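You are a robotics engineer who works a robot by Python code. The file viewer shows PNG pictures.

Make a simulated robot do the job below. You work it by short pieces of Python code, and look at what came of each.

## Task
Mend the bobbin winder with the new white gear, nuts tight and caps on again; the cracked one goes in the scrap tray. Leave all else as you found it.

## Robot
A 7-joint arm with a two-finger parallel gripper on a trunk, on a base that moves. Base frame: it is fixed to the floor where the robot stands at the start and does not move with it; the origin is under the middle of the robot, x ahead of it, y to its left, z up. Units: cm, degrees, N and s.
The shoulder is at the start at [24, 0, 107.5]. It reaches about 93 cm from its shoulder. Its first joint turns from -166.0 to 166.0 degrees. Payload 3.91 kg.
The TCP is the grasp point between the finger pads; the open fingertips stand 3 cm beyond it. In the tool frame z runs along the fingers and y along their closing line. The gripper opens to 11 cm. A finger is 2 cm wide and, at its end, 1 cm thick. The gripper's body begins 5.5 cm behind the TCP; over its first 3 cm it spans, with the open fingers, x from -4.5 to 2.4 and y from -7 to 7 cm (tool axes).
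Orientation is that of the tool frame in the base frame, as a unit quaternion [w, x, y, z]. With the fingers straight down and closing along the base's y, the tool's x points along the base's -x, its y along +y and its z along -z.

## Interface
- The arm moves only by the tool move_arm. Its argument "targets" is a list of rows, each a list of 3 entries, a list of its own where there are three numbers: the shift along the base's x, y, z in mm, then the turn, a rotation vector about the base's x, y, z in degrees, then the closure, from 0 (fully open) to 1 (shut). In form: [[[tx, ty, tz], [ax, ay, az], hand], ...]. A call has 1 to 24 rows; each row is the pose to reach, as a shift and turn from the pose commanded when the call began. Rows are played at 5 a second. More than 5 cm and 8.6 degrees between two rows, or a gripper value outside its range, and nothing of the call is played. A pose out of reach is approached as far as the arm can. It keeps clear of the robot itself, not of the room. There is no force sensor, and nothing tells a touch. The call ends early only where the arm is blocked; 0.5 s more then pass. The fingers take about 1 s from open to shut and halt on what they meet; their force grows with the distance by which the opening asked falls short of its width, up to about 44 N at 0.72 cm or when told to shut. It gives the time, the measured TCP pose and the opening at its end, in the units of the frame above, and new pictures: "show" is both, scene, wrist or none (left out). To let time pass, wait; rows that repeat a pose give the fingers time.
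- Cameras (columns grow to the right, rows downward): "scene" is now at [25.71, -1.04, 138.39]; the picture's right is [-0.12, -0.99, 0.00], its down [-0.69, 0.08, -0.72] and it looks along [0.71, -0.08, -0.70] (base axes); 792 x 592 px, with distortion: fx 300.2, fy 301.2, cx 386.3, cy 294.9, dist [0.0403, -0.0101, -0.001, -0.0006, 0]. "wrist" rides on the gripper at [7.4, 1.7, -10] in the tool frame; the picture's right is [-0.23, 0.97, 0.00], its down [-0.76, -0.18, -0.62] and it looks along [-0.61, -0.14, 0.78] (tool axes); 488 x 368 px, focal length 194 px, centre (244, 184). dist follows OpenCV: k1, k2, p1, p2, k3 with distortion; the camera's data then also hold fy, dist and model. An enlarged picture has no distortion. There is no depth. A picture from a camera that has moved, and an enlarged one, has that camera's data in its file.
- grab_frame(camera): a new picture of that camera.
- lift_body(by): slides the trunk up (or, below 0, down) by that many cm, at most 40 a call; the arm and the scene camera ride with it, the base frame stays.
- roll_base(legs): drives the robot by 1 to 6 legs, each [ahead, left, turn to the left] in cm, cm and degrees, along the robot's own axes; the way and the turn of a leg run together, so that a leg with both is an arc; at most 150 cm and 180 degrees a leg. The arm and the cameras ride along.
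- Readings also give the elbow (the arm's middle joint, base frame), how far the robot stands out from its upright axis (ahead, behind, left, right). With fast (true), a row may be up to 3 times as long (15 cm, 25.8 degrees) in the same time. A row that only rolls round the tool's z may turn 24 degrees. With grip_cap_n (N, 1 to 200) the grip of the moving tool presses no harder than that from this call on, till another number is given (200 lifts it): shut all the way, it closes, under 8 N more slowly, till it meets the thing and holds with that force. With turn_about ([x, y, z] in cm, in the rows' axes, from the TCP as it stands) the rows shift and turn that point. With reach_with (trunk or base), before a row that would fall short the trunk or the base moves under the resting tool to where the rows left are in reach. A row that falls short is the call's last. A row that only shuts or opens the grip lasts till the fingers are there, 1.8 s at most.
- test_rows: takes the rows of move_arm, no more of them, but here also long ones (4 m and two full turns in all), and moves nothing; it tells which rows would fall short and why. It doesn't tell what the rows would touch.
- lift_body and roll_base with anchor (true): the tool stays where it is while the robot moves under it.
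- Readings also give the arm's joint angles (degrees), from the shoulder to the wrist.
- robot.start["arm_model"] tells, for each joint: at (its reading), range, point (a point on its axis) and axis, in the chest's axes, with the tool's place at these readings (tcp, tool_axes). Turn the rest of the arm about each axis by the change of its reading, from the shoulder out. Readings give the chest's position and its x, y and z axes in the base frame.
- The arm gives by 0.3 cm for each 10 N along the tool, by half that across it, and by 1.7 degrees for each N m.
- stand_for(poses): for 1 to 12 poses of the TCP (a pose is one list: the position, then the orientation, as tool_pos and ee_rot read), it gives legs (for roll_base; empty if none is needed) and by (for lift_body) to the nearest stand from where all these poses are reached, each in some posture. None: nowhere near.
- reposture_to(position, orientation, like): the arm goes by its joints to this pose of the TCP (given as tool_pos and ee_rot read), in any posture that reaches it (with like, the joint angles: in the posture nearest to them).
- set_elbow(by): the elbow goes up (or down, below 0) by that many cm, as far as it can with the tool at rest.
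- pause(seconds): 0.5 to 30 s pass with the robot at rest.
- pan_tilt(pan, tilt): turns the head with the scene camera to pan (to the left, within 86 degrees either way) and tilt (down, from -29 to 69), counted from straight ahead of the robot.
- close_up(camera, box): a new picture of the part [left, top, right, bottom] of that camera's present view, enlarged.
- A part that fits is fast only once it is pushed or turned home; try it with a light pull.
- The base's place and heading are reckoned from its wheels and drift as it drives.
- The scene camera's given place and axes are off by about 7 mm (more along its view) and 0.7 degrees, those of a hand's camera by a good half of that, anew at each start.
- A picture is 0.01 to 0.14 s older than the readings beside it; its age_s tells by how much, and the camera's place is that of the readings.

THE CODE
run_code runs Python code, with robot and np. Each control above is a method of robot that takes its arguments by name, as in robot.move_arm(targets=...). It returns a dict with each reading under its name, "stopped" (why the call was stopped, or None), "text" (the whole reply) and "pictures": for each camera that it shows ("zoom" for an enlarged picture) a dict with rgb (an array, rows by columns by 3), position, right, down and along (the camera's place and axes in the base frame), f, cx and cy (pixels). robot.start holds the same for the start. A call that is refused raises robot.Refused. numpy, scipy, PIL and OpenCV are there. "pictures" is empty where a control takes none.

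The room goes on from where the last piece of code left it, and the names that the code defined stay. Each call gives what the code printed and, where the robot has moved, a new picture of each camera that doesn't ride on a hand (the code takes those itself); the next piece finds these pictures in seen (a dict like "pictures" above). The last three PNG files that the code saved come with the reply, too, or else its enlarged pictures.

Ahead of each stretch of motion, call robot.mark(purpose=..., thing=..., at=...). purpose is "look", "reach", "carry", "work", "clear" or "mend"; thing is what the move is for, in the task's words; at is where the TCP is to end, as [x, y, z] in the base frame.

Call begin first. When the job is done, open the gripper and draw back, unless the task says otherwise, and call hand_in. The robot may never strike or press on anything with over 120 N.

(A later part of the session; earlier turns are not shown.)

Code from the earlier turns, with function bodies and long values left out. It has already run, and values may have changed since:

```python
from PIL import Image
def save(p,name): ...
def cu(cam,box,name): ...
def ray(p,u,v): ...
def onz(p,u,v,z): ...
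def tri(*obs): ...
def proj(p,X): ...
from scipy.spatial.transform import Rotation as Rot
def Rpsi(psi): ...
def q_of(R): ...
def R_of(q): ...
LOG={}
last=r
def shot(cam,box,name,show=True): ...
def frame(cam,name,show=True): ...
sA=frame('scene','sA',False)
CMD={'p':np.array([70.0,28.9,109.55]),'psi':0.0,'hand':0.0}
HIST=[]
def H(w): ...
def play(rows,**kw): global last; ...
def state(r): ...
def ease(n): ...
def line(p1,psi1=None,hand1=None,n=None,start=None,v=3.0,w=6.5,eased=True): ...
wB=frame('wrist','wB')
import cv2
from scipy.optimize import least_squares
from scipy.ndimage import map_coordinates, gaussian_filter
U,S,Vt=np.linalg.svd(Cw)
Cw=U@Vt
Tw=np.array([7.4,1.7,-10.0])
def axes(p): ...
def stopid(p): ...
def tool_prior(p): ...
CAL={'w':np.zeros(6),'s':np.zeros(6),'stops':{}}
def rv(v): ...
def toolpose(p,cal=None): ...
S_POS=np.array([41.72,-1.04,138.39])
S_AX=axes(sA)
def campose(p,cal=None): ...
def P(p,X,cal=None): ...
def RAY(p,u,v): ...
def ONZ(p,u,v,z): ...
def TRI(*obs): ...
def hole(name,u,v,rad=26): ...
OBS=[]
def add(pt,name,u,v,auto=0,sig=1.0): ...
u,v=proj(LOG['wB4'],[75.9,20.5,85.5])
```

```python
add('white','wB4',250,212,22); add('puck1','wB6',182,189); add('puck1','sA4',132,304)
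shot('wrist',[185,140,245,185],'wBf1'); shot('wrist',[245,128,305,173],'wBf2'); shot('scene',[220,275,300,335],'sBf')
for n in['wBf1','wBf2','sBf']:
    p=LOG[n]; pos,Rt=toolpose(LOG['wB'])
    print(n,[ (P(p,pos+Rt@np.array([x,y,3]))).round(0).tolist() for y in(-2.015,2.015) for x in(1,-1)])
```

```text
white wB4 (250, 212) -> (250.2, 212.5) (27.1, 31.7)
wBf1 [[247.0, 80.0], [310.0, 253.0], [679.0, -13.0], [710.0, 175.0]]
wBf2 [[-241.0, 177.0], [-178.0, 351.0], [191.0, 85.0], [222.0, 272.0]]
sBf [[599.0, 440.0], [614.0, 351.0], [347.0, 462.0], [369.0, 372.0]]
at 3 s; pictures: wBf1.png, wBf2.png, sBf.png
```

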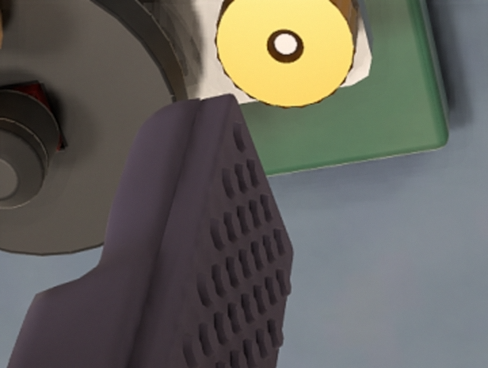

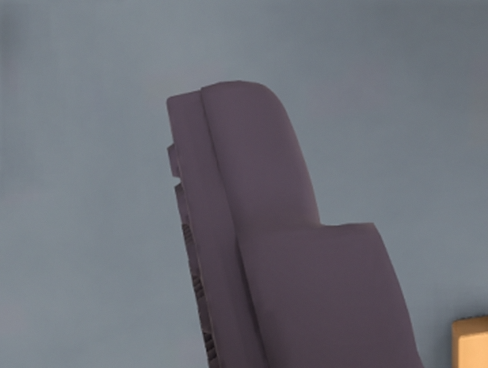

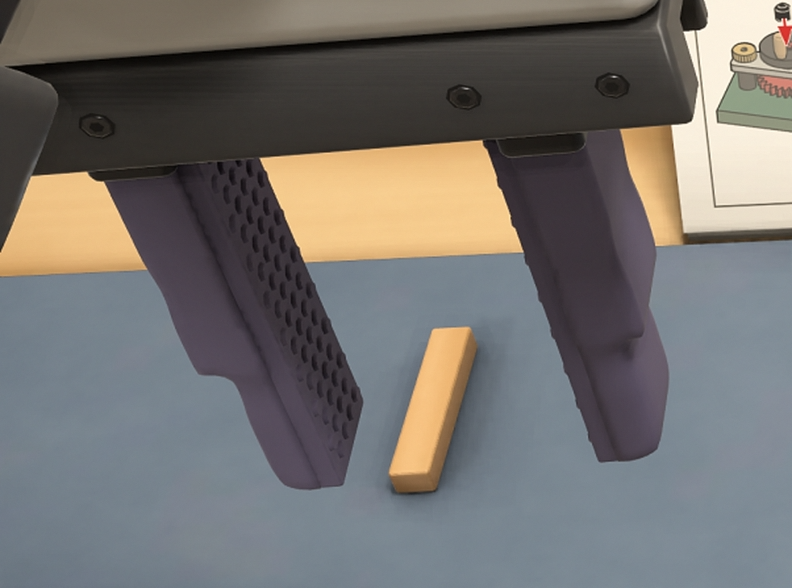

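```python
# finger obs: (picture, sx, sy, u, v)
FOBS=[('wBf1',1,-1,234,94),('wBf1',-1,-1,294,251),('wBf2',1,1,167,96),('sBf',1,1,343,486),('sBf',-1,1,363,403),('sBf',1,-1,599,462)]
PTS={}
FING=np.array([0.95,0.08,3.0])
EXTRA=[]
def BA(verbose=True):
    global CAL,FING
    names=sorted({o[0] for o in OBS}); 
    stops=sorted({stopid(LOG[o[1]]) for o in OBS if LOG[o[1]]['cam']=='wrist'}|{stopid(LOG[o[0]]) for o in FOBS})
    wp={stopid(p):p for p in LOG.values() if p['cam']=='wrist'}
    for n in names:
        if n not in PTS: PTS[n]=TRI(*[(o[1],o[2],o[3]) for o in OBS if o[0]==n])[0]
    x0=np.concatenate([CAL['w'],CAL['s'],FING]+[CAL['stops'].get(s,np.zeros(6)) for s in stops]+[PTS[n] for n in names])
    def unpack(x):
        cal={'w':x[:6],'s':x[6:12],'stops':{s:x[15+6*i:21+6*i] for i,s in enumerate(stops)}}
        k=15+6*len(stops); return cal,x[12:15],{n:x[k+3*i:k+3*i+3] for i,n in enumerate(names)}
    def res(x):
        cal,fg,pts=unpack(x); R=[]
        for pt,nm,u,v,sg in OBS: R.append((P(LOG[nm],pts[pt],cal)-[u,v])/sg)
        for nm,sx,sy,u,v in FOBS:
            p=LOG[nm]; pos,Rt=toolpose(wp[stopid(p)],cal); w=p['st']['grip_width']
            R.append((P(p,pos+Rt@np.array([sx*fg[0],sy*(w/2+fg[1]),fg[2]]),cal)-[u,v])/2.0)
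        R+= [cal['w']/[.3,.3,.3,.4,.4,.4],cal['s']/[.7,.7,.7,.7,.7,.7],(fg-[0.95,0.08,3.0])/[0.1,0.15,0.06]]
        for s in stops: R.append(cal['stops'][s]/[.05,.05,.05,.08,.08,.08])
        for fn in EXTRA: R.append(np.atleast_1d(fn(pts)))
        return np.concatenate(R)
    s=least_squares(res,x0,loss='soft_l1',f_scale=2.0)
    CAL,FING,pts=unpack(s.x); PTS.update(pts)
    sd=np.sqrt(np.diag(np.linalg.inv(s.jac.T@s.jac))); c2,f2,p2=unpack(sd)
    if verbose:
        print('cost',s.cost,'w',CAL['w'],'+-',c2['w'],'\ns',CAL['s'],'\nfing',FING)
        for k in stops: print('stop',k,CAL['stops'][k])
        for n in names: print(n,PTS[n],'+-',p2[n])
        r=res(s.x)
        for i,o in enumerate(OBS+FOBS):
            if np.abs(r[2*i:2*i+2]).max()>1.8: print('  out',o,r[2*i:2*i+2])
BA()
```

```text
cost 30.97609034309562 w [ 0.432  0.333 -0.759 -0.126 -0.032  0.428] +- [0.103 0.074 0.173 0.238 0.301 0.199] 
s [-0.505  0.061  0.362 -0.056 -0.499 -0.374] 
fing [0.964 0.078 3.022]
stop 1.7 [ 0.008 -0.036  0.025 -0.03  -0.01   0.088]
stop 3.5 [-0.005  0.035 -0.027  0.008  0.008 -0.085]
capB [79.846 -4.434 92.743] +- [0.151 0.151 0.214]
capC [80.461  4.982 92.656] +- [0.13  0.103 0.183]
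capS [ 82.047 -12.326  91.412] +- [0.19  0.209 0.264]
nutL [80.774  9.71  89.574] +- [0.136 0.093 0.191]
nutR [79.655 -7.879 89.72 ] +- [0.169 0.176 0.249]
nutT [ 76.328 -12.205  88.372] +- [0.176 0.205 0.276]
pinC [80.172  0.261 88.474] +- [0.154 0.132 0.226]
puck1 [ 70.629 -18.507  84.318] +- [0.195 0.259 0.347]
white [76.676 20.489 85.54 ] +- [0.148 0.09  0.194]
  out ('capC', 'sA1', 332, 169, 1.0) [-0.039  2.487]
  out ('capB', 'wA1', 172, 254, 1.0) [-0.053  4.089]
  out ('capC', 'wA1', 358, 228, 1.0) [-1.349  2.713]
at 3 s; pictures: none, as the robot has not moved
```

```python
robot.mark(purpose='reach',thing='cap on the crank',at=[80.45,5.0,94.4])
play(line([80.45,5.0,98.0],0,H(3.0),n=5))
wC=frame('wrist','wC')
def wshot(X,name,half=41,show=True):
    p0=frame('wrist','_tmp',False); u,v=P(p0,np.array(X,float))
    h=half; k=h*368/488
    u=np.clip(u,h,488-h); v=np.clip(v,k,368-k)
    return shot('wrist',[u-h,v-k,u+h,v+k],name,show)
def sshot(X,name,half=40,show=True):
    p0=LOG['sA']; o,A=campose(p0); d=(np.array(X,float)-o)@A; x,y=d[0]/d[2],d[1]/d[2]; r2=x*x+y*y; k=1+0.0403*r2-0.0101*r2*r2
    u,v=386.3+300.2*x*k,294.9+301.2*y*k
    return shot('scene',[u-half,v-half*.75,u+half,v+half*.75],name,show)
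wshot(PTS['capC']+[-0.5,0,-0.5],'wC1'); wshot((PTS['capB']+PTS['nutR'])/2,'wC2',50); wshot(PTS['nutL'],'wC3',41,False); wshot(PTS['nutT'],'wC4',41,False); wshot(PTS['pinC'],'wC5',41,False); wshot(PTS['white'],'wC6',41,False);wshot(PTS['capS'],'wC7',41,False);
```

```text
t 4.9 cmd [80.45  5.   98.  ] 0.0 d [ 0.08 -0.08  0.  ] rot [ 0.229 -0.344  0.115] w 3.0 J [-69.2, 104.7, 80.6, 120.0, 73.0, 90.7, 127.8] trunk [-58.9, 9.3]
at 5 s; pictures: scene, wC.png, wC1.png, wC2.png
```

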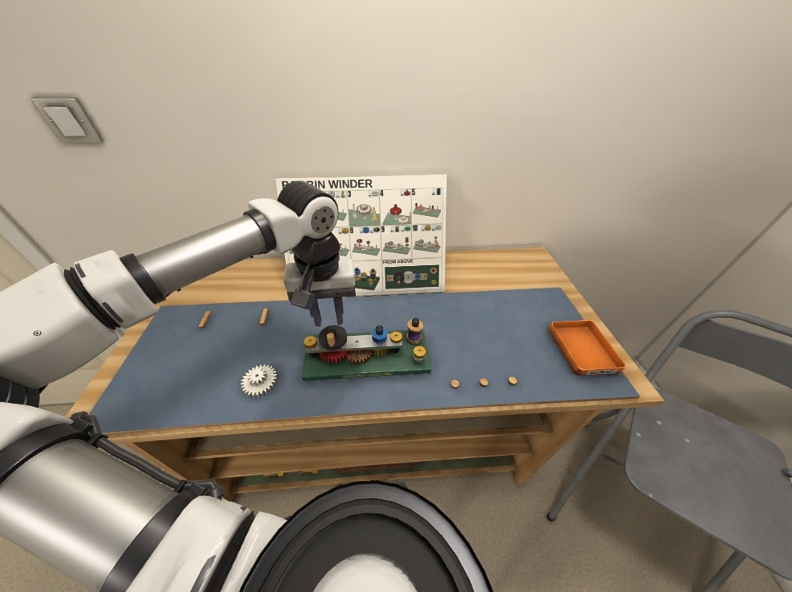

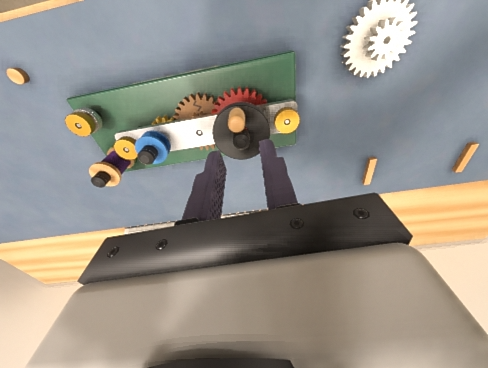

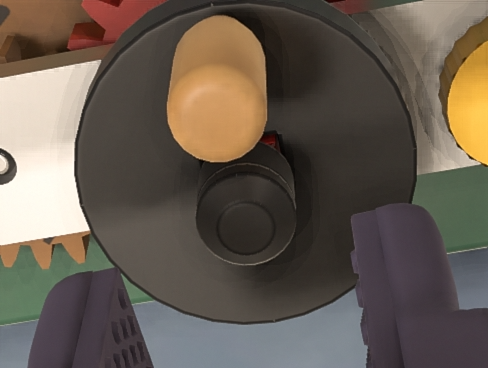

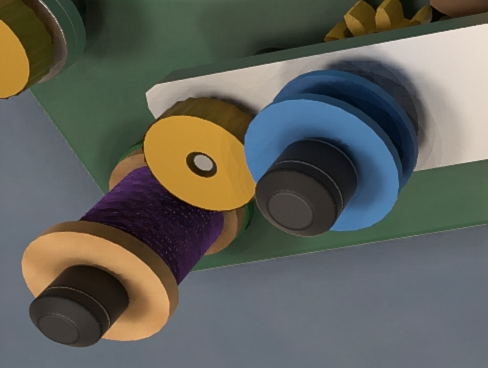

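```python
def autoadd(pt,name,rad):
    u,v=P(LOG[name],PTS[pt]); add(pt,name,round(u),round(v),rad)
add('capC','wC1',246,228); add('capB','wC2',289,210); add('capS','wC2',60,328)
add('nutR','wC2',201,162,26)
for pt,nm in [('nutL','wC3'),('nutT','wC4'),('pinC','wC5'),('white','wC6')]: autoadd(pt,nm,32)
FOBS+=[('wC1',1,-1,117,268),('wC1',1,1,352,215)]
OBS[:]=[o for o in OBS if not(o[1]=='wA1' and o[0].startswith('cap'))]
BA()
sshot([80.45,5,93.5],'sC1')
im=np.vstack([np.hstack([LOG['wC3']['rgb'],LOG['wC4']['rgb']]),np.hstack([LOG['wC5']['rgb'],LOG['wC6']['rgb']])]); Image.fromarray(im).save('m.png')
```

```text
nutR wC2 (201, 162) -> (201.6, 164.5) (22.2, 33.4)
nutL wC3 (246, 184) -> (239.7, 187.1) (35.5, 40.9)
nutT wC4 (247, 185) -> (251.0, 188.9) (27.2, 46.3)
pinC wC5 (243, 184) -> (240.3, 186.9) (35.5, 41.5)
white wC6 (243, 186) -> (232.4, 191.8) (35.5, 56.9)
cost 19.00590456204445 w [ 0.382  0.245 -0.674 -0.386 -0.027  0.365] +- [0.09  0.055 0.152 0.186 0.261 0.16 ] 
s [-0.578  0.122  0.693 -0.123 -0.286 -0.585] 
fing [0.958 0.074 3.023]
stop 1.7 [ 0.003 -0.013  0.011 -0.052 -0.005  0.059]
stop 3.5 [ 0.005 -0.005 -0.025  0.031 -0.024 -0.043]
stop 4.9 [-0.005  0.017  0.01   0.012  0.029 -0.007]
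capB [80.031 -4.608 92.408] +- [0.106 0.081 0.175]
capC [80.594  4.905 92.449] +- [0.092 0.052 0.151]
capS [ 82.303 -12.625  90.976] +- [0.136 0.125 0.216]
nutL [80.949  9.671 89.256] +- [0.103 0.053 0.16 ]
nutR [79.881 -8.112 89.252] +- [0.119 0.099 0.205]
nutT [ 76.536 -12.5    87.842] +- [0.121 0.12  0.226]
pinC [80.378  0.131 88.063] +- [0.113 0.071 0.19 ]
puck1 [ 70.777 -18.914  83.665] +- [0.13  0.168 0.289]
white [76.793 20.544 85.248] +- [0.12  0.064 0.16 ]
  out ('capS', 'wB1', 137, 335, 1.0) [-0.759  2.285]
  out ('capC', 'wB2', 186, 295, 1.0) [-0.131  2.182]
at 5 s; pictures: sC1.png, m.png
```

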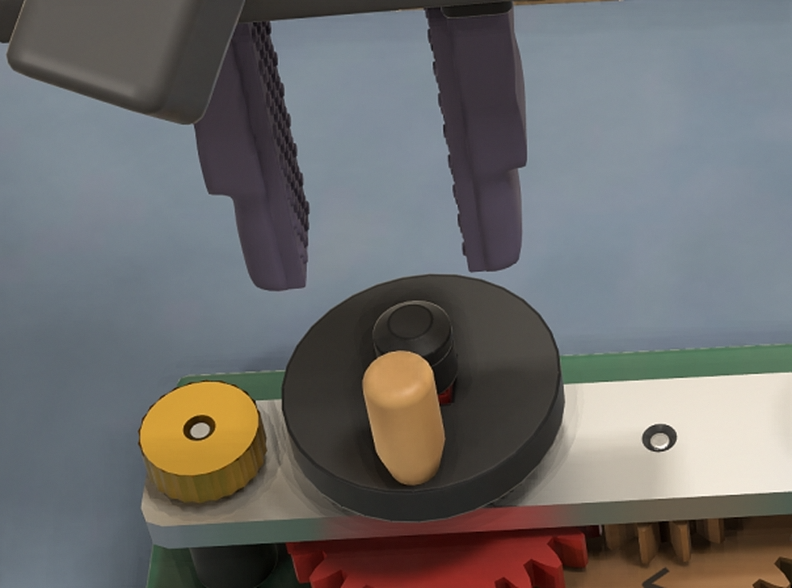

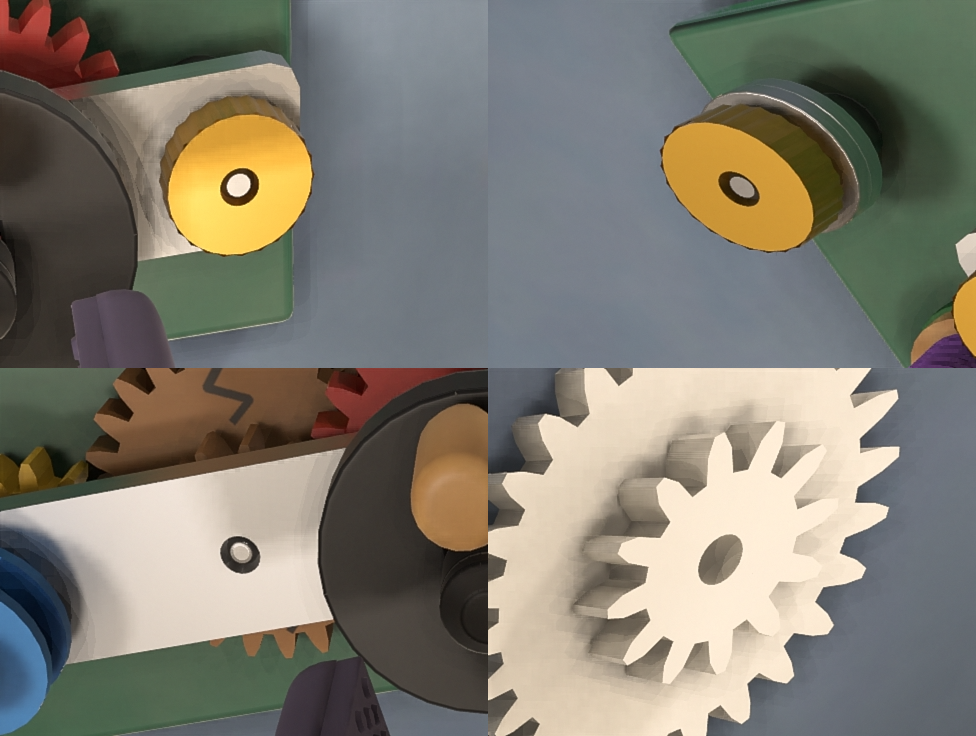

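```python
FOBS+=[('sC1',1,1,305,287),('sC1',1,-1,469,271)]
add('nutL','sC1',200,428,26); add('pinC','sC1',659,437,26); add('capC','sC1',411,321)
EXTRA[:]=[lambda p:(p['nutL'][2]-p['nutR'][2])/0.02, lambda p:(p['capB'][2]-p['capC'][2])/0.05]
BA()
def circ(c,r,n=120):
    a=np.linspace(0,2*np.pi,n); return np.array(c,float)+np.c_[r*np.cos(a),r*np.sin(a),0*a]
def overlay(name,curves,scale=2,out=None,crop=None,gain=1.0):
    p=LOG[name]; im=cv2.resize(np.clip(p['rgb'].astype(float)*gain,0,255).astype(np.uint8),None,fx=scale,fy=scale,interpolation=cv2.INTER_CUBIC)
    cols=[(0,255,0),(255,0,255),(0,255,255),(255,60,60),(255,255,0),(255,255,255)]
    for i,cv in enumerate(curves):
        uv=P(p,np.atleast_2d(cv))*scale-0.5
        for q in uv:
            if abs(q).max()<1e4: cv2.circle(im,(int(round(q[0])),int(round(q[1]))),1,cols[i%6],-1)
    if crop: im=im[crop[1]*scale:crop[3]*scale,crop[0]*scale:crop[2]*scale]
    if out: Image.fromarray(im).save(out)
    return im
def rz(name,axis,u,v):
    """point of the ray on the vertical plane through axis that holds the camera: for near-rim pixels"""
    o,d=RAY(LOG[name],u,v); return o,d
def z_at(name,axis,r,u,v):
    """height where the pixel's ray enters the cylinder of radius r round axis"""
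    o,d=RAY(LOG[name],u,v); q=o[:2]-np.array(axis[:2]); a=d[:2]@d[:2]; b=2*q@d[:2]; c=q@q-r*r
    t=(-b-np.sqrt(b*b-4*a*c))/(2*a); return (o+t*d)[2]
def rad_sil(name,axis,u,v):
    o,d=RAY(LOG[name],u,v); q=np.array(axis[:2])-o[:2]; return abs(q[0]*d[1]-q[1]*d[0])/np.linalg.norm(d[:2])
print('cap r',rad_sil('wC1',PTS['capC'],196,210),rad_sil('wC1',PTS['capC'],296,210),rad_sil('sA2',PTS['capB'],175,200),rad_sil('sA2',PTS['capB'],252,200))
print('disc r',rad_sil('wC1',PTS['capC'],75,165),rad_sil('wC1',PTS['capC'],417,165),rad_sil('sA1',PTS['capC'],204,255),rad_sil('sA1',PTS['capC'],486,240))
print('bob r',rad_sil('sA2',PTS['capB'],138,225),rad_sil('sA2',PTS['capB'],290,225))
print('nut r',rad_sil('sA2',PTS['nutR'],318,255),rad_sil('sA2',PTS['nutR'],438,255))
print('capB bottom',z_at('sA2',PTS['capB'],0.8,214,244),'line',z_at('sA2',PTS['capB'],0.8,214,216),'bob top',z_at('sA2',PTS['capB'],1.58,215,275),z_at('sA2',PTS['capB'],1.58,215,287),z_at('sA2',PTS['capB'],1.58,215,315),z_at('sA2',PTS['capB'],1.58,215,327))
print('disc top',z_at('sA1',PTS['capC'],2.88,345,345),'bottom',z_at('sA1',PTS['capC'],2.88,345,372))
print('nut top',z_at('sA2',PTS['nutR'],1.28,378,298),'bottom',z_at('sA2',PTS['nutR'],1.28,378,327))
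```

```text
nutL sC1 (200, 428) -> (199.3, 427.9) (24.7, 32.9)
pinC sC1 (659, 437) -> (659.5, 437.9) (28.0, 34.7)
cost 39.34466209040062 w [ 0.395  0.242 -0.715 -0.398  0.011  0.338] +- [0.08  0.037 0.125 0.126 0.252 0.158] 
s [-0.743  0.022  0.755 -0.057 -0.367 -0.567] 
fing [0.961 0.08  3.024]
stop 1.7 [ 0.003 -0.017  0.01  -0.05  -0.004  0.051]
stop 3.5 [ 0.009  0.006 -0.027  0.015 -0.011 -0.051]
stop 4.9 [-0.008  0.011  0.013  0.028  0.016  0.007]
capB [80.045 -4.654 92.374] +- [0.083 0.076 0.118]
capC [80.62   4.885 92.364] +- [0.072 0.049 0.116]
capS [ 82.324 -12.689  90.945] +- [0.108 0.112 0.143]
nutL [80.947  9.679 89.227] +- [0.084 0.048 0.131]
nutR [79.889 -8.159 89.226] +- [0.094 0.091 0.133]
nutT [ 76.534 -12.557  87.813] +- [0.1   0.109 0.144]
pinC [80.381  0.109 88.022] +- [0.088 0.066 0.135]
puck1 [ 70.758 -18.979  83.636] +- [0.115 0.149 0.181]
white [76.757 20.554 85.287] +- [0.104 0.052 0.135]
  out ('nutL', 'sA1', 121.0, 277.4, 0.6) [-0.24   1.822]
  out ('capC', 'sA1', 332, 169, 1.0) [-0.047  3.317]
  out ('capB', 'sA2', 212, 165, 1.0) [-0.156  1.936]
  out ('capS', 'wB1', 137, 335, 1.0) [-0.84   2.422]
  out ('nutL', 'sC1', 199.3, 427.9, 0.6) [ 0.282 -4.517]
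  out ('pinC', 'sC1', 659.5, 437.9, 0.6) [ 0.284 -5.06 ]
  out ('capC', 'sC1', 411, 321, 1.0) [-0.72  -1.843]
cap r 0.7808946959140055 0.8084235319382971 0.7810249264264288 0.8171094804898321
disc r 2.741265126869726 2.780098469267699 2.847652416397706 2.8778019139546203
bob r 1.5735554394784639 1.6084976468229613
nut r 1.284850790516816 1.2734779356318329
capB bottom 90.86086494206543 line 91.77258138563168 bob top 90.82851535361712 90.43070635904536 89.48813333708495 89.07789651227877
disc top 90.39573825746459 bottom 89.49732343119882
nut top 89.28802199528383 bottom 88.28755668626928
at 5 s; pictures: none, as the robot has not moved
```

```python
def campose(p,cal=None):
    cal=cal or CAL
    if p['cam']=='wrist':
        pos,Rt=toolpose(p,cal); w=cal['w']
        return pos+Rt@(Tw+w[:3]), Rt@rv(w[3:])@Cw
    s=cal['s']; d=cal['stops'].get(-stopid(p),np.zeros(6))*[1,1,1,0.6,0.6,0.6]
    return S_POS+s[:3]+d[:3], rv(s[3:]+d[3:])@S_AX
def BA(verbose=True):
    global CAL,FING
    names=sorted({o[0] for o in OBS}); 
    sid=lambda p: stopid(p)*(1 if p['cam']=='wrist' else -1)
    stops=sorted({sid(LOG[o[1]]) for o in OBS}|{stopid(LOG[o[0]]) for o in FOBS}|{sid(LOG[o[0]]) for o in FOBS})
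    wp={stopid(p):p for p in LOG.values() if p['cam']=='wrist'}
    for n in names:
        if n not in PTS: PTS[n]=TRI(*[(o[1],o[2],o[3]) for o in OBS if o[0]==n])[0]
    x0=np.concatenate([CAL['w'],CAL['s'],FING]+[CAL['stops'].get(s,np.zeros(6)) for s in stops]+[PTS[n] for n in names])
    def unpack(x):
        cal={'w':x[:6],'s':x[6:12],'stops':{s:x[15+6*i:21+6*i] for i,s in enumerate(stops)}}
        k=15+6*len(stops); return cal,x[12:15],{n:x[k+3*i:k+3*i+3] for i,n in enumerate(names)}
    def res(x):
        cal,fg,pts=unpack(x); R=[]; cache={}
        def PP(nm,X):
            p=LOG[nm]; k=sid(p)
            if k not in cache: cache[k]=campose(p,cal)
            o,A=cache[k]; d=(X-o)@A
            return np.array([p['cx']+p['f']*d[0]/d[2],p['cy']+p['f']*d[1]/d[2]])
        for pt,nm,u,v,sg in OBS: R.append((PP(nm,pts[pt])-[u,v])/sg)
        for nm,sx,sy,u,v in FOBS:
            p=LOG[nm]; pos,Rt=toolpose(wp[stopid(p)],cal); w=p['st']['grip_width']
            R.append((PP(nm,pos+Rt@np.array([sx*fg[0],sy*(w/2+fg[1]),fg[2]]))-[u,v])/2.0)
        R+= [cal['w']/[.4,.4,.5,.4,.4,.4],cal['s']/[.7,.7,.7,.7,.7,.7],(fg-[0.95,0.08,3.0])/[0.1,0.15,0.06]]
        for s in stops: R.append(cal['stops'][s]/[.05,.05,.05,.08,.08,.08])
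        for fn in EXTRA: R.append(np.atleast_1d(fn(pts)))
        return np.concatenate(R)
    s=least_squares(res,x0,loss='soft_l1',f_scale=2.0)
    c,FING,pts=unpack(s.x); PTS.update(pts); CAL['w']=c['w'];CAL['s']=c['s'];CAL['stops'].update(c['stops'])
    sd=np.sqrt(np.diag(np.linalg.inv(s.jac.T@s.jac))); c2,f2,p2=unpack(sd)
    if verbose:
        print('cost',s.cost,'w',CAL['w'],'+-',c2['w'],'\ns',CAL['s'],'\nfing',FING)
        for k in stops[:2]+stops[-3:]: print('stop',k,CAL['stops'][k])
        for n in names: print(n,PTS[n],'+-',p2[n])
        r=res(s.x)
        for i,o in enumerate(OBS+FOBS):
            if np.abs(r[2*i:2*i+2]).max()>2: print('  out',o,r[2*i:2*i+2])
OBS[:]=[(o[:4]+(1.6,) if o[0].startswith(('cap','puck')) else o) for o in OBS]
BA()
print('puck r',rad_sil('sA4',PTS['puck1'],95,318),rad_sil('sA4',PTS['puck1'],168,318))
print('puck top',z_at('sA4',PTS['puck1'],0.8,132,335),'bottom',z_at('sA4',PTS['puck1'],0.8,128,352))
print('handle',TRI(('wC1',217,115),('sC1',399,376),('wB2',146,243)))
wshot([93.3,23,83.5],'wC8',41); wshot([93.3,36.5,83.5],'wC9',41); save(LOG['sA5'],'sA5.png')
```

```text
cost 11.749294843058829 w [ 0.323  0.242 -0.62  -0.343  0.061  0.353] +- [0.082 0.038 0.134 0.129 0.26  0.16 ] 
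s [-0.768  0.044  0.539 -0.114 -0.544 -0.522] 
fing [0.954 0.068 3.011]
stop -4.9 [ 0.009 -0.006  0.    -0.017 -0.017 -0.011]
stop -3.5 [ 0.011  0.014  0.02   0.025 -0.031  0.007]
stop 1.7 [ 0.004 -0.006  0.012 -0.047 -0.006  0.062]
stop 3.5 [ 0.01  -0.001 -0.029  0.026 -0.013 -0.044]
stop 4.9 [-0.01   0.006  0.013  0.017  0.023 -0.002]
capB [80.077 -4.653 92.319] +- [0.089 0.08  0.126]
capC [80.656  4.869 92.321] +- [0.082 0.051 0.125]
capS [ 82.352 -12.678  90.897] +- [0.115 0.12  0.152]
nutL [80.981  9.65  89.171] +- [0.091 0.048 0.136]
nutR [79.923 -8.16  89.171] +- [0.097 0.094 0.137]
nutT [ 76.571 -12.552  87.77 ] +- [0.103 0.114 0.149]
pinC [80.414  0.097 87.982] +- [0.092 0.067 0.141]
puck1 [ 70.8   -18.96   83.619] +- [0.121 0.164 0.195]
white [76.809 20.525 85.166] +- [0.113 0.052 0.14 ]
puck r 0.6999879193728942 0.8432299468775865
puck top 83.61869620031297 bottom 82.86452394620994
handle (array([78.431,  4.99 , 93.272]), [0.033, 0.045, 0.052])
at 5 s; pictures: wC8.png, wC9.png, sA5.png
```

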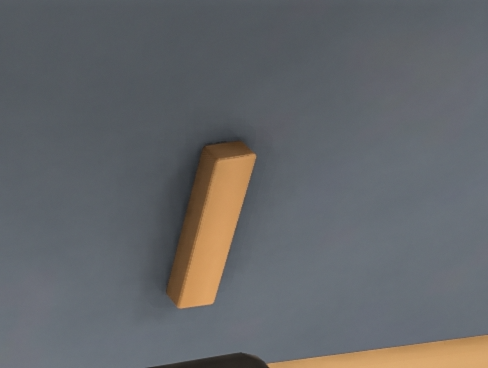

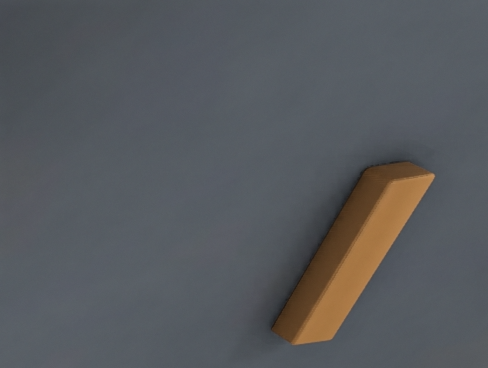

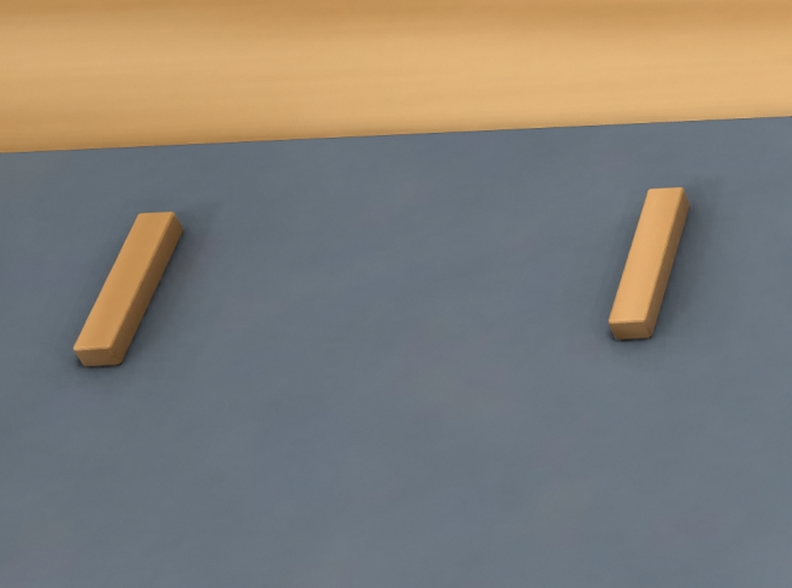

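```python
add('rAn','sA5',628,322,sig=2);add('rAn','wC8',236,156,sig=2);add('rAf','sA5',666,188,sig=2);add('rAf','wC8',196,306,sig=2)
add('rBn','sA5',93,349,sig=2);add('rBn','wC9',412,178,sig=2);add('rBf','sA5',156,212,sig=2);add('rBf','wC9',313,343,sig=2)
add('rAb','sA5',633,340,sig=2);add('rAb','wC8',225,142,sig=2)
BA()
print(toolpose(LOG['wC'])[0]-CMD['p'])
gC=np.array([PTS['capC'][0],PTS['capC'][1],PTS['capC'][2]-1.5+0.2+3.0]); print(gC)
robot.mark(purpose='reach',thing='cap on the crank',at=gC.tolist())
rows=line(gC,0,H(2.6),n=4)
play(rows)
frame('wrist','wD',False); wshot(PTS['capC']+[0,0,-0.5],'wD1'); sshot(PTS['capC'],'sD1');
```

```text
cost 11.916725103958079 w [ 0.331  0.246 -0.641 -0.341  0.073  0.352] +- [0.079 0.036 0.114 0.127 0.254 0.16 ] 
s [-0.823 -0.012  0.509 -0.073 -0.604 -0.487] 
fing [0.955 0.07  3.011]
stop -4.9 [ 0.008 -0.006 -0.001 -0.016 -0.015 -0.011]
stop -3.5 [ 0.013  0.014  0.022  0.026 -0.035  0.006]
stop 1.7 [ 0.005 -0.006  0.012 -0.048 -0.008  0.062]
stop 3.5 [ 0.009 -0.001 -0.029  0.026 -0.015 -0.044]
stop 4.9 [-0.011  0.007  0.013  0.017  0.026 -0.002]
capB [80.066 -4.653 92.334] +- [0.082 0.08  0.116]
capC [80.646  4.871 92.336] +- [0.074 0.051 0.116]
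capS [ 82.337 -12.67   90.92 ] +- [0.105 0.118 0.134]
nutL [80.966  9.653 89.194] +- [0.076 0.047 0.116]
nutR [79.909 -8.154 89.194] +- [0.086 0.092 0.118]
nutT [ 76.556 -12.545  87.795] +- [0.092 0.111 0.125]
pinC [80.399  0.101 88.005] +- [0.079 0.066 0.119]
puck1 [ 70.785 -18.943  83.654] +- [0.111 0.156 0.158]
rAb [92.218 22.7   82.905] +- [0.295 0.21  0.334]
rAf [97.285 22.442 83.519] +- [0.477 0.285 0.459]
rAn [92.211 22.624 83.61 ] +- [0.29  0.206 0.323]
rBf [98.096 36.4   83.565] +- [0.262 0.265 0.237]
rBn [93.151 36.64  83.51 ] +- [0.204 0.224 0.203]
white [76.794 20.527 85.187] +- [0.1   0.052 0.122]
[ 0.004 -0.029 -0.013]
[80.646  4.871 94.036]
t 6.3 cmd [80.646  4.871 94.036] 0.0 d [-0.066 -0.021  0.004] rot [ 0.115 -0.344  0.115] w 2.62 J [-68.7, 102.1, 85.3, 121.6, 77.5, 87.7, 126.7] trunk [-58.9, 9.3]
at 6 s; pictures: scene, wD1.png, sD1.png
```

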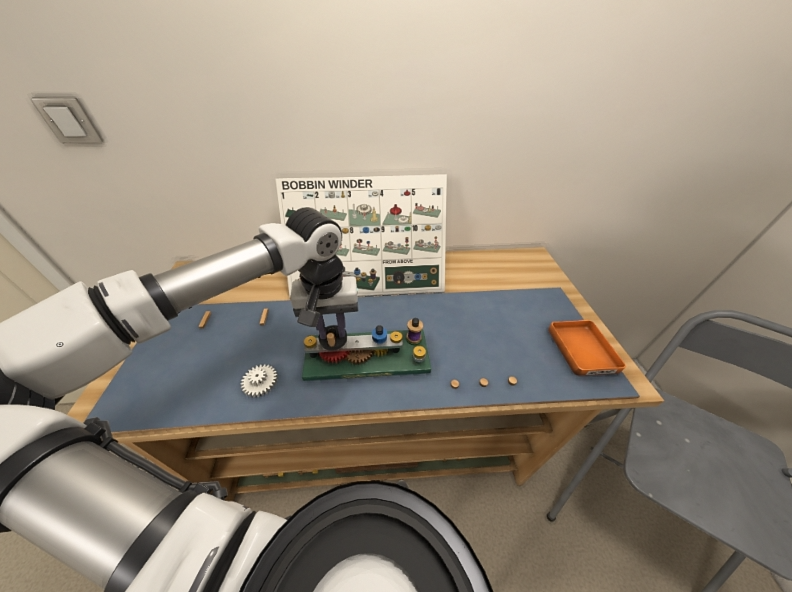

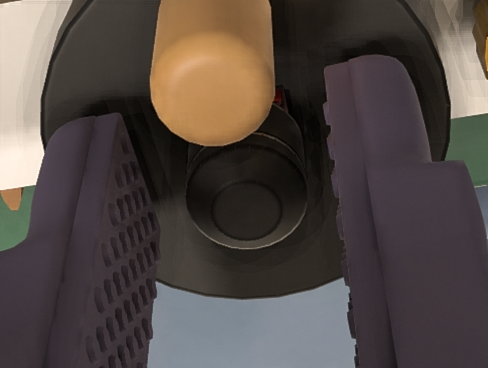

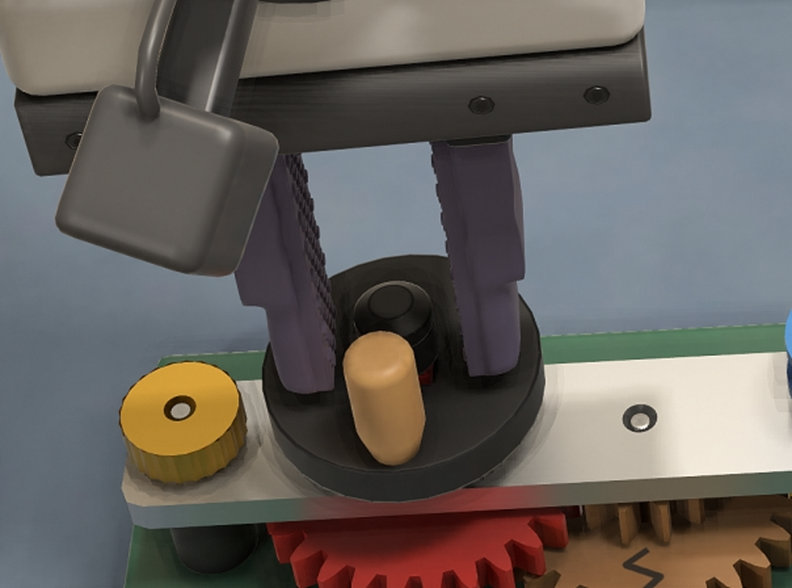

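```python
def camtool():
    w=CAL['w']; return Tw+w[:3], rv(w[3:])@Cw
def TOOLZ(name,u,v,z):
    p=LOG[name]; o,A=camtool(); d=A@np.array([(u-p['cx'])/p['f'],(v-p['cy'])/p['f'],1]); return o+d*(z-o[2])/d[2]
def PT(name,X):
    p=LOG[name]; o,A=camtool(); d=(np.atleast_2d(X)-o)@A
    return np.c_[p['cx']+p['f']*d[:,0]/d[:,2],p['cy']+p['f']*d[:,1]/d[:,2]]
t=TOOLZ('wD1',247,210,1.70); print('cap in tool',t)
add('capC','wD1',247,210,sig=1.6); add('capC','sD1',392,301,sig=1.6); add('nutL','sD1',180,408,26); add('pinC','sD1',639,417,26)
FOBS+=[('wD1',1,-1,120,113),('wD1',1,1,325,68),('sD1',1,1,334,388),('sD1',1,-1,471,375)]
for pt in ['nutL','nutR','nutT','pinC']:
    wshot(PTS[pt],'wD_'+pt,41,False); autoadd(pt,'wD_'+pt,36)
BA()
print('cap in tool',TOOLZ('wD1',247,210,CMD['p'][2]-PTS['capC'][2]))
```

```text
cap in tool [-0.103  0.087  1.7  ]
nutL sD1 (180, 408) -> (180.0, 408.3) (24.6, 32.8)
pinC sD1 (639, 417) -> (639.9, 418.2) (27.9, 34.7)
nutL wD_nutL (247, 184) -> (248.8, 189.7) (39.9, 48.8)
nutR wD_nutR (242, 183) -> (248.9, 189.3) (29.4, 48.6)
nutT wD_nutT (244, 183) -> (251.9, 189.5) (29.7, 55.7)
pinC wD_pinC (246, 184) -> (251.0, 190.3) (39.3, 48.2)
cost 14.835305047189804 w [ 0.38   0.232 -0.645 -0.394 -0.066  0.307] +- [0.069 0.033 0.1   0.117 0.231 0.154] 
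s [-0.93  -0.049  0.407 -0.055 -0.784 -0.439] 
fing [0.956 0.073 3.011]
stop -6.3 [ 0.003 -0.001  0.002 -0.009 -0.01  -0.005]
stop -4.9 [ 0.007 -0.005 -0.004 -0.012 -0.009 -0.006]
stop 3.5 [ 0.026  0.006 -0.032  0.017 -0.026 -0.032]
stop 4.9 [0.032 0.019 0.009 0.001 0.007 0.008]
stop 6.3 [-0.059 -0.019  0.009  0.033  0.017 -0.027]
capB [80.116 -4.64  92.335] +- [0.07  0.064 0.101]
capC [80.692  4.888 92.332] +- [0.061 0.038 0.1  ]
capS [ 82.397 -12.655  90.926] +- [0.092 0.097 0.117]
nutL [81.016  9.674 89.197] +- [0.063 0.037 0.098]
nutR [79.969 -8.139 89.196] +- [0.071 0.072 0.1  ]
nutT [ 76.623 -12.533  87.785] +- [0.077 0.089 0.107]
pinC [80.455  0.12  88.013] +- [0.064 0.049 0.101]
puck1 [ 70.869 -18.936  83.623] +- [0.095 0.132 0.14 ]
rAb [92.263 22.733 82.967] +- [0.288 0.2   0.327]
rAf [97.328 22.478 83.596] +- [0.466 0.272 0.448]
rAn [92.255 22.657 83.671] +- [0.283 0.197 0.316]
rBf [98.128 36.439 83.65 ] +- [0.253 0.251 0.227]
rBn [93.182 36.675 83.581] +- [0.195 0.211 0.193]
white [76.838 20.55  85.194] +- [0.088 0.045 0.106]
cap in tool [-0.101  0.087  1.703]
at 6 s; pictures: 079_zoom.png, 081_zoom.png, 083_zoom.png
```

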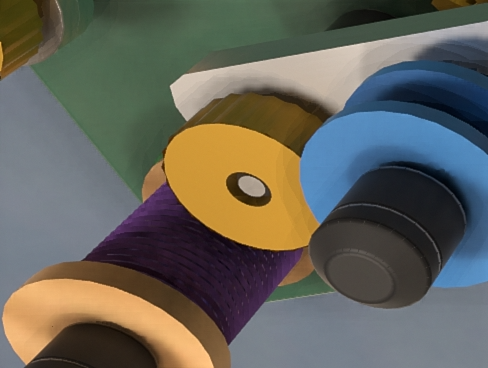

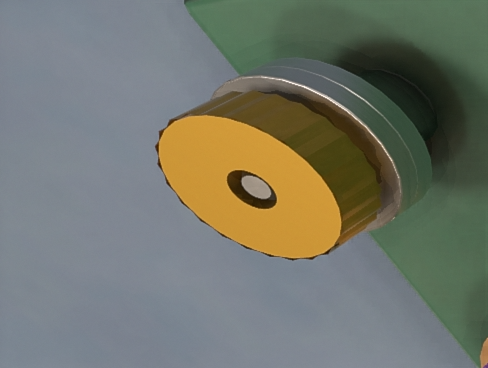

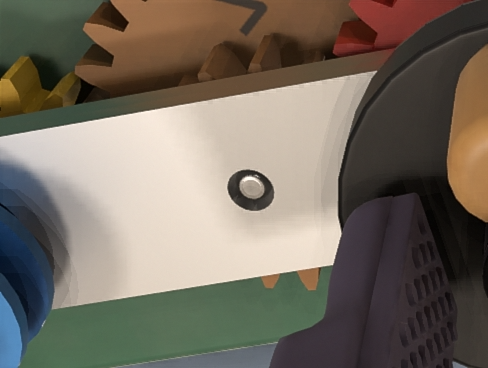

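```python
gC=CMD['p']+[0.08,0.075,0]
robot.mark(purpose='work',thing='cap on the crank',at=(gC+[0,0,3.2]).tolist())
play([(gC,0,H(2.0)),(gC,0,1.0)],grip_cap_n=35)
wshot(PTS['capC']+[0,0,-0.5],'wE1',show=False)
play([(gC+[0,0,dz],0,1.0) for dz in(0.2,0.5,0.9,1.4,2.2,3.2)])
wshot(PTS['capC']+[0,0,1.5],'wF1'); sshot(PTS['capC']+[0,0,1],'sF1');
```

```text
t 7.3 cmd [80.726  4.946 94.036] 0.0 d [-0.106 -0.056  0.034] rot [0. 0. 0.] w 1.52 J [-68.7, 101.9, 85.3, 121.2, 77.4, 87.8, 127.1] trunk [-58.9, 9.3]
t 8.9 cmd [80.726  4.946 97.236] 0.0 d [-0.076  0.044 -0.036] rot [0.115 0.    0.   ] w 1.52 J [-69.0, 104.7, 81.8, 119.8, 73.4, 89.6, 128.1] trunk [-58.9, 9.3]
at 9 s; pictures: scene, wF1.png, sF1.png
```

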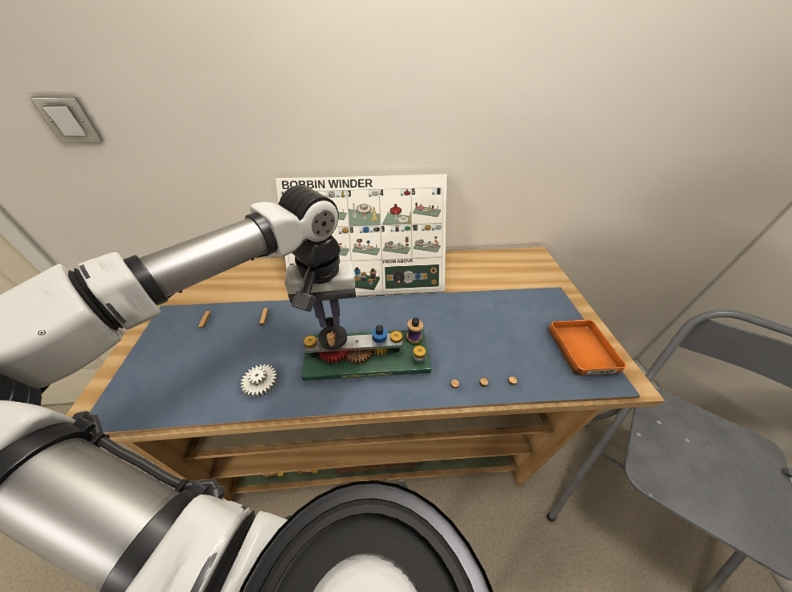

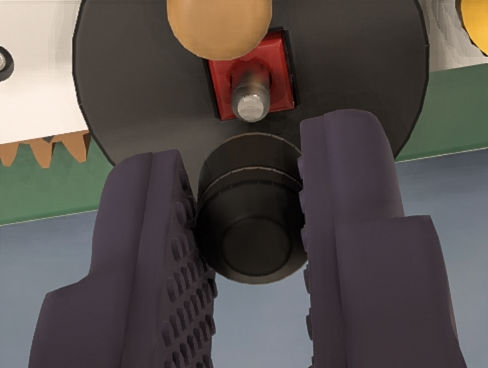

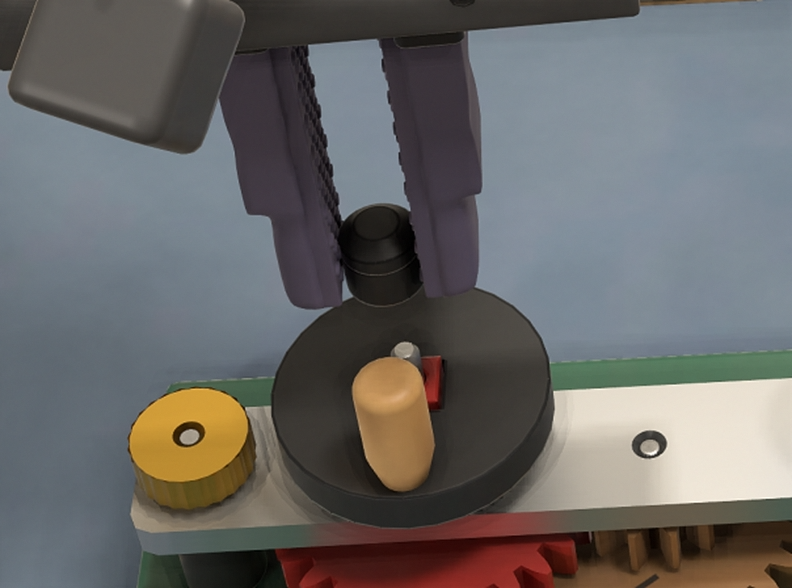

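```python
def path(pts,psi1=None,hand1=None,rad=2.5,v0=0.8,v1=0.5,vmax=3.6,acc=0.9,psi_rng=(0.1,0.85),hand_rng=(0.1,0.8),start=None,wmax=8.0):
    p0,psi0,h0=start if start is not None else (CMD['p'],CMD['psi'],CMD['hand'])
    psi1=psi0 if psi1 is None else psi1; hand1=h0 if hand1 is None else hand1
    Q=[np.array(p0,float)]+[np.array(p,float) for p in pts]
    rads=rad if np.ndim(rad) else [rad]*(len(Q)-2)
    D=[Q[0]]
    for i in range(1,len(Q)-1):
        a,b,c=Q[i-1],Q[i],Q[i+1]; la,lc=np.linalg.norm(a-b),np.linalg.norm(c-b)
        ra=min(rads[i-1],la*(1 if i==1 else .5)); rc=min(rads[i-1],lc*(1 if i==len(Q)-2 else .5))
        A=b+(a-b)/la*ra; C=b+(c-b)/lc*rc
        for t in np.linspace(0,1,15): D.append((1-t)**2*A+2*t*(1-t)*b+t*t*C)
    D.append(Q[-1]); D=np.array(D); s=np.r_[0,np.cumsum(np.linalg.norm(np.diff(D,axis=0),axis=1))]; L=s[-1]
    sm=lambda f,r:(lambda t:0.6*t+0.4*(3*t*t-2*t**3))(np.clip((f-r[0])/(r[1]-r[0]),0,1))
    g=np.linspace(0,L,600); v=np.minimum(vmax,np.minimum(np.sqrt(v0**2+2*acc*g),np.sqrt(v1**2+2*acc*0.6*(L-g))))
    ps=psi0+(psi1-psi0)*sm(g/L,psi_rng); dp=np.abs(np.gradient(ps,g))
    v=np.minimum(v,wmax/np.maximum(dp,1e-6))
    t=np.r_[0,np.cumsum(np.diff(g)/((v[1:]+v[:-1])/2))]; n=int(np.ceil(t[-1]))
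    gs=np.interp(np.arange(1,n+1)/n*t[-1],t,g)
    return [(np.array([np.interp(x,s,D[:,k]) for k in range(3)]),psi0+(psi1-psi0)*sm(x/L,psi_rng),h0+(hand1-h0)*sm(x/L,hand_rng)) for x in gs]
add('pinL','wF1',252,107,sig=1.2); add('pinL','sF1',405,349,sig=1.2); add('nutL','sF1',189,434,26); add('pinC','sF1',649,443,26)
for pt in ['nutL','nutR','nutT','pinC']:
    wshot(PTS[pt],'wF_'+pt,41,False); autoadd(pt,'wF_'+pt,34)
BA()
print('cap in tool now',TOOLZ('wF1',256,247,1.70))
save(LOG['wE1'],'wE1.png')
ZM=82.9
PARK={'capC':np.array([70.8,4.5,ZM+(gC[2]-(PTS['capC'][2]-1.5))-0.04])}; print(PARK)
pk=PARK['capC']
robot.mark(purpose='carry',thing='cap of the crank',at=pk.tolist())
rows=path([[79.5,4.9,98.4],[pk[0],pk[1],98.0],pk+[0,0,0.6]],rad=[1.2,4],v0=1.2,v1=0.8)
play(rows)
wshot(pk+[0,0,-2.3],'wG1'); sshot(pk+[0,0,-2.3],'sG1');
```

```text
nutL sF1 (189, 434) -> (188.8, 434.4) (24.5, 33.1)
pinC sF1 (649, 443) -> (649.3, 444.6) (27.7, 35.1)
nutL wF_nutL (241, 185) -> (244.6, 180.0) (36.9, 43.0)
nutR wF_nutR (243, 183) -> (244.4, 178.6) (27.9, 42.9)
nutT wF_nutT (244, 183) -> (245.9, 178.2) (27.9, 48.4)
pinC wF_pinC (247, 186) -> (248.6, 181.5) (36.4, 43.1)
cost 17.620474925593548 w [ 0.359  0.227 -0.643 -0.406 -0.008  0.313] +- [0.068 0.032 0.099 0.115 0.229 0.15 ] 
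s [-0.893 -0.005  0.391 -0.067 -0.736 -0.46 ] 
fing [0.955 0.071 3.011]
stop -8.9 [-0.009 -0.004 -0.022 -0.019  0.03  -0.   ]
stop -6.3 [ 0.004  0.001  0.007 -0.004 -0.017 -0.004]
stop 4.9 [ 0.011  0.037 -0.001  0.003  0.009  0.007]
stop 6.3 [-0.085 -0.     0.005  0.044  0.017 -0.024]
stop 8.9 [ 0.045 -0.045  0.021 -0.018 -0.002 -0.003]
capB [80.09  -4.612 92.329] +- [0.067 0.06  0.1  ]
capC [80.667  4.907 92.327] +- [0.059 0.034 0.099]
capS [ 82.37  -12.624  90.913] +- [0.088 0.092 0.115]
nutL [80.99   9.691 89.192] +- [0.06  0.034 0.097]
nutR [79.941 -8.109 89.19 ] +- [0.066 0.067 0.098]
nutT [ 76.597 -12.5    87.78 ] +- [0.072 0.083 0.105]
pinC [80.426  0.143 88.009] +- [0.06  0.045 0.099]
pinL [80.695  4.916 91.588] +- [0.076 0.037 0.13 ]
puck1 [ 70.841 -18.899  83.623] +- [0.089 0.126 0.138]
rAb [92.205 22.725 82.983] +- [0.285 0.197 0.323]
rAf [97.256 22.465 83.614] +- [0.461 0.268 0.443]
rAn [92.199 22.649 83.684] +- [0.28  0.194 0.313]
rBf [98.067 36.411 83.659] +- [0.25  0.247 0.224]
rBn [93.13  36.65  83.592] +- [0.194 0.208 0.191]
white [76.812 20.558 85.201] +- [0.086 0.043 0.105]
cap in tool now [0.036 0.006 1.7  ]
{'capC': array([70.8  ,  4.5  , 86.069])}
t 11.2 cmd [70.8    4.5   86.669] 0.0 d [-0.05   0.01  -0.099] rot [0.115 0.    0.   ] w 1.52 J [-78.2, 98.1, 93.5, 140.4, 87.6, 81.6, 118.1] trunk [-58.9, 9.3]
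at 11 s; pictures: scene, wE1.png, wG1.png, sG1.png
```

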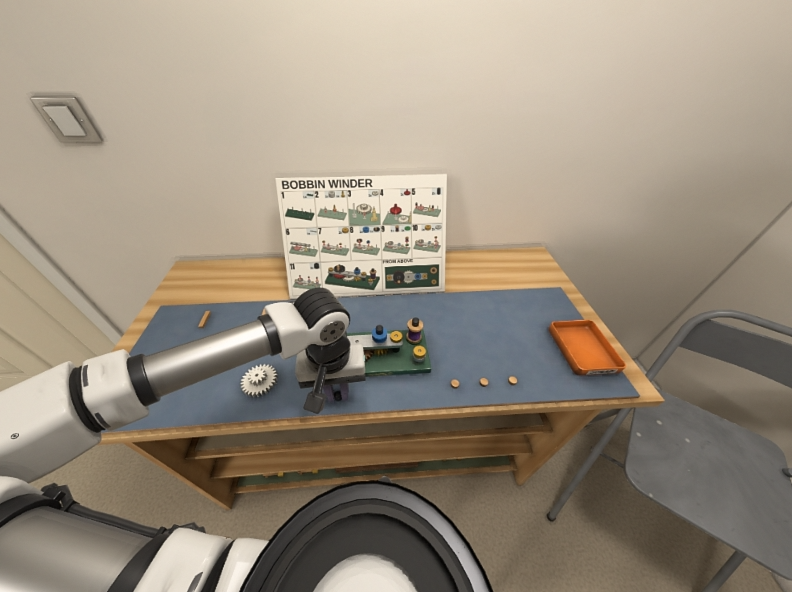

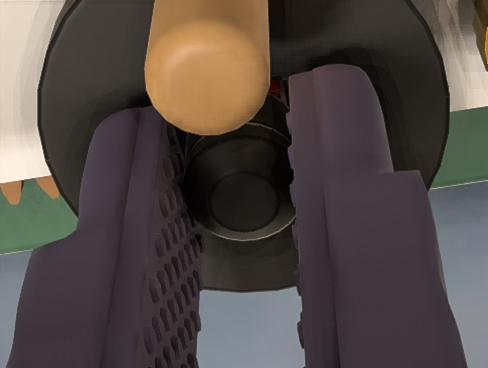

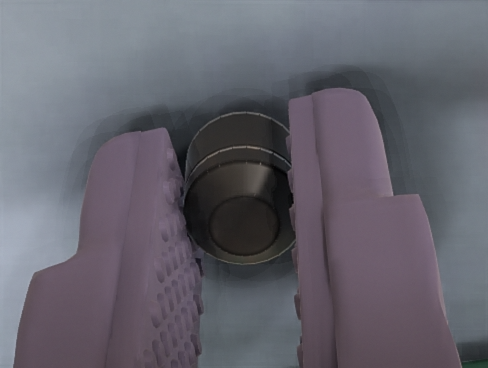

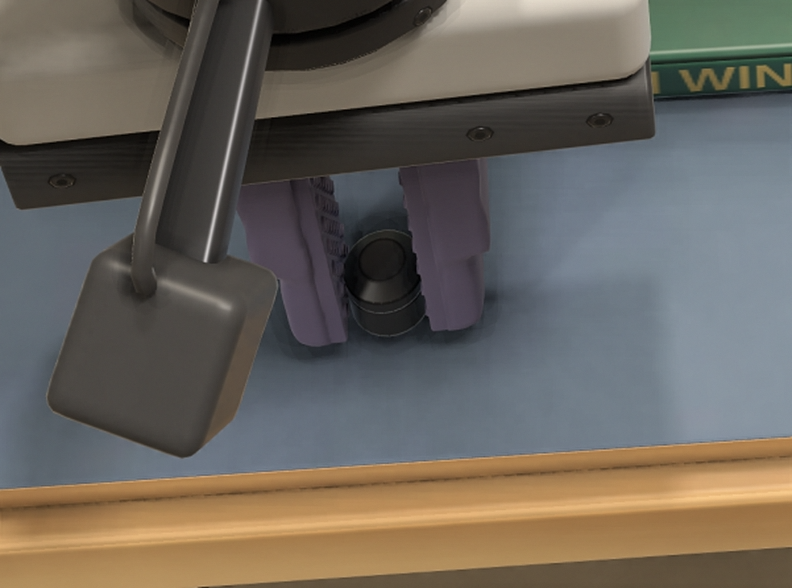

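```python
wshot([66.0,4.5,82.9],'wG2',60)
def edge_pts(name,us,v0,v1):
    im=LOG[name]['rgb'].astype(float); g=gaussian_filter(im[...,0]-im[...,2],1.0); out=[]
    for u in us:
        d=np.abs(np.gradient(g[v0:v1,u])); k=np.argmax(d); k2=k+(d[k-1]-d[k+1])/(2*(d[k-1]-2*d[k]+d[k+1])) if 0<k<len(d)-1 else k
        out.append((u+.5,v0+k2+.5))
    return out
es=edge_pts('sG1',[300,400,500,600,700],420,490); ew=edge_pts('wG2',[100,200,300,400],20,340); print(es,ew)
for z in(82.6,82.9,83.2):
    print(z,[ONZ('sG1',u,v,z)[:2] for u,v in es[::2]],[ONZ('wG2',u,v,z)[:2] for u,v in ew])
```

```text
[(300.5, np.float64(469.4435337628765)), (400.5, np.float64(462.86450860978107)), (500.5, np.float64(456.27768914401196)), (600.5, np.float64(449.56467703296767)), (700.5, np.float64(443.02870033653653))] [(100.5, np.float64(306.85211751772533)), (200.5, np.float64(288.7428541997022)), (300.5, np.float64(270.558274671378)), (400.5, np.float64(252.43172365473401))]
82.6 [array([67.965,  6.467]), array([67.738,  2.611]), array([67.51 , -1.269])] [array([67.499,  1.19 ]), array([67.613,  3.129]), array([67.723,  5.018]), array([67.831,  6.858])]
82.9 [array([67.82 ,  6.427]), array([67.594,  2.592]), array([67.368, -1.268])] [array([67.407,  1.297]), array([67.519,  3.196]), array([67.626,  5.046]), array([67.732,  6.848])]
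83.2 [array([67.675,  6.386]), array([67.45 ,  2.572]), array([67.225, -1.267])] [array([67.315,  1.403]), array([67.424,  3.262]), array([67.53 ,  5.074]), array([67.633,  6.838])]
at 11 s; pictures: wG2.png
```

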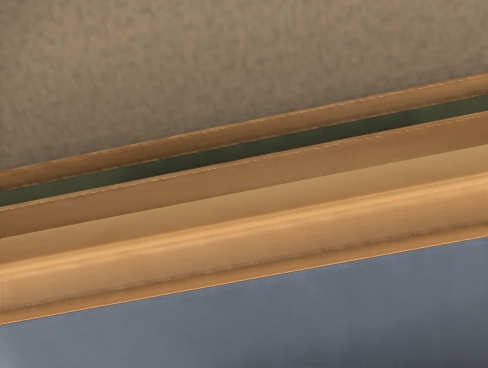

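```python
play([(pk+[0,0,0.2],0,1.0),(pk,0,1.0)])
wshot(pk+[0,0,-2.3],'wH0',show=False)
robot.mark(purpose='clear',thing='cap of the crank',at=(pk+[0,0,3]).tolist())
play([(pk,0,H(2.8))])
wshot(pk+[0,0,-2.3],'wH1')
gB=np.array([PTS['capB'][0]+0.04,PTS['capB'][1]+0.03,gC[2]])
robot.mark(purpose='reach',thing='cap on the bobbin',at=gB.tolist())
play(path([[pk[0],pk[1],98.2],[gB[0],gB[1],98.2],gB],hand1=H(2.8),rad=[4,2.2],v0=0.9,v1=0.5))
wshot(PTS['capB']+[0,0,-0.5],'wI1'); sshot(PTS['capB'],'sI1');
```

```text
t 11.7 cmd [70.8    4.5   86.069] 0.0 d [-0.01  -0.02   0.191] rot [0.115 0.    0.   ] w 1.52 J [-78.0, 97.9, 94.3, 140.3, 88.3, 81.3, 118.0] trunk [-58.9, 9.3]
t 12.5 cmd [70.8    4.5   86.069] 0.0 d [-0.04  -0.02   0.041] rot [0.115 0.    0.115] w 2.78 J [-77.9, 97.8, 94.5, 140.3, 88.5, 81.2, 117.9] trunk [-58.9, 9.3]
t 15.5 cmd [80.13  -4.582 94.036] 0.0 d [-0.01   0.032  0.044] rot [0.115 0.    0.115] w 2.78 J [-56.0, 105.6, 87.0, 122.2, 75.3, 84.4, 114.0] trunk [-58.9, 9.3]
at 15 s; pictures: scene, wH1.png, wI1.png, sI1.png
```

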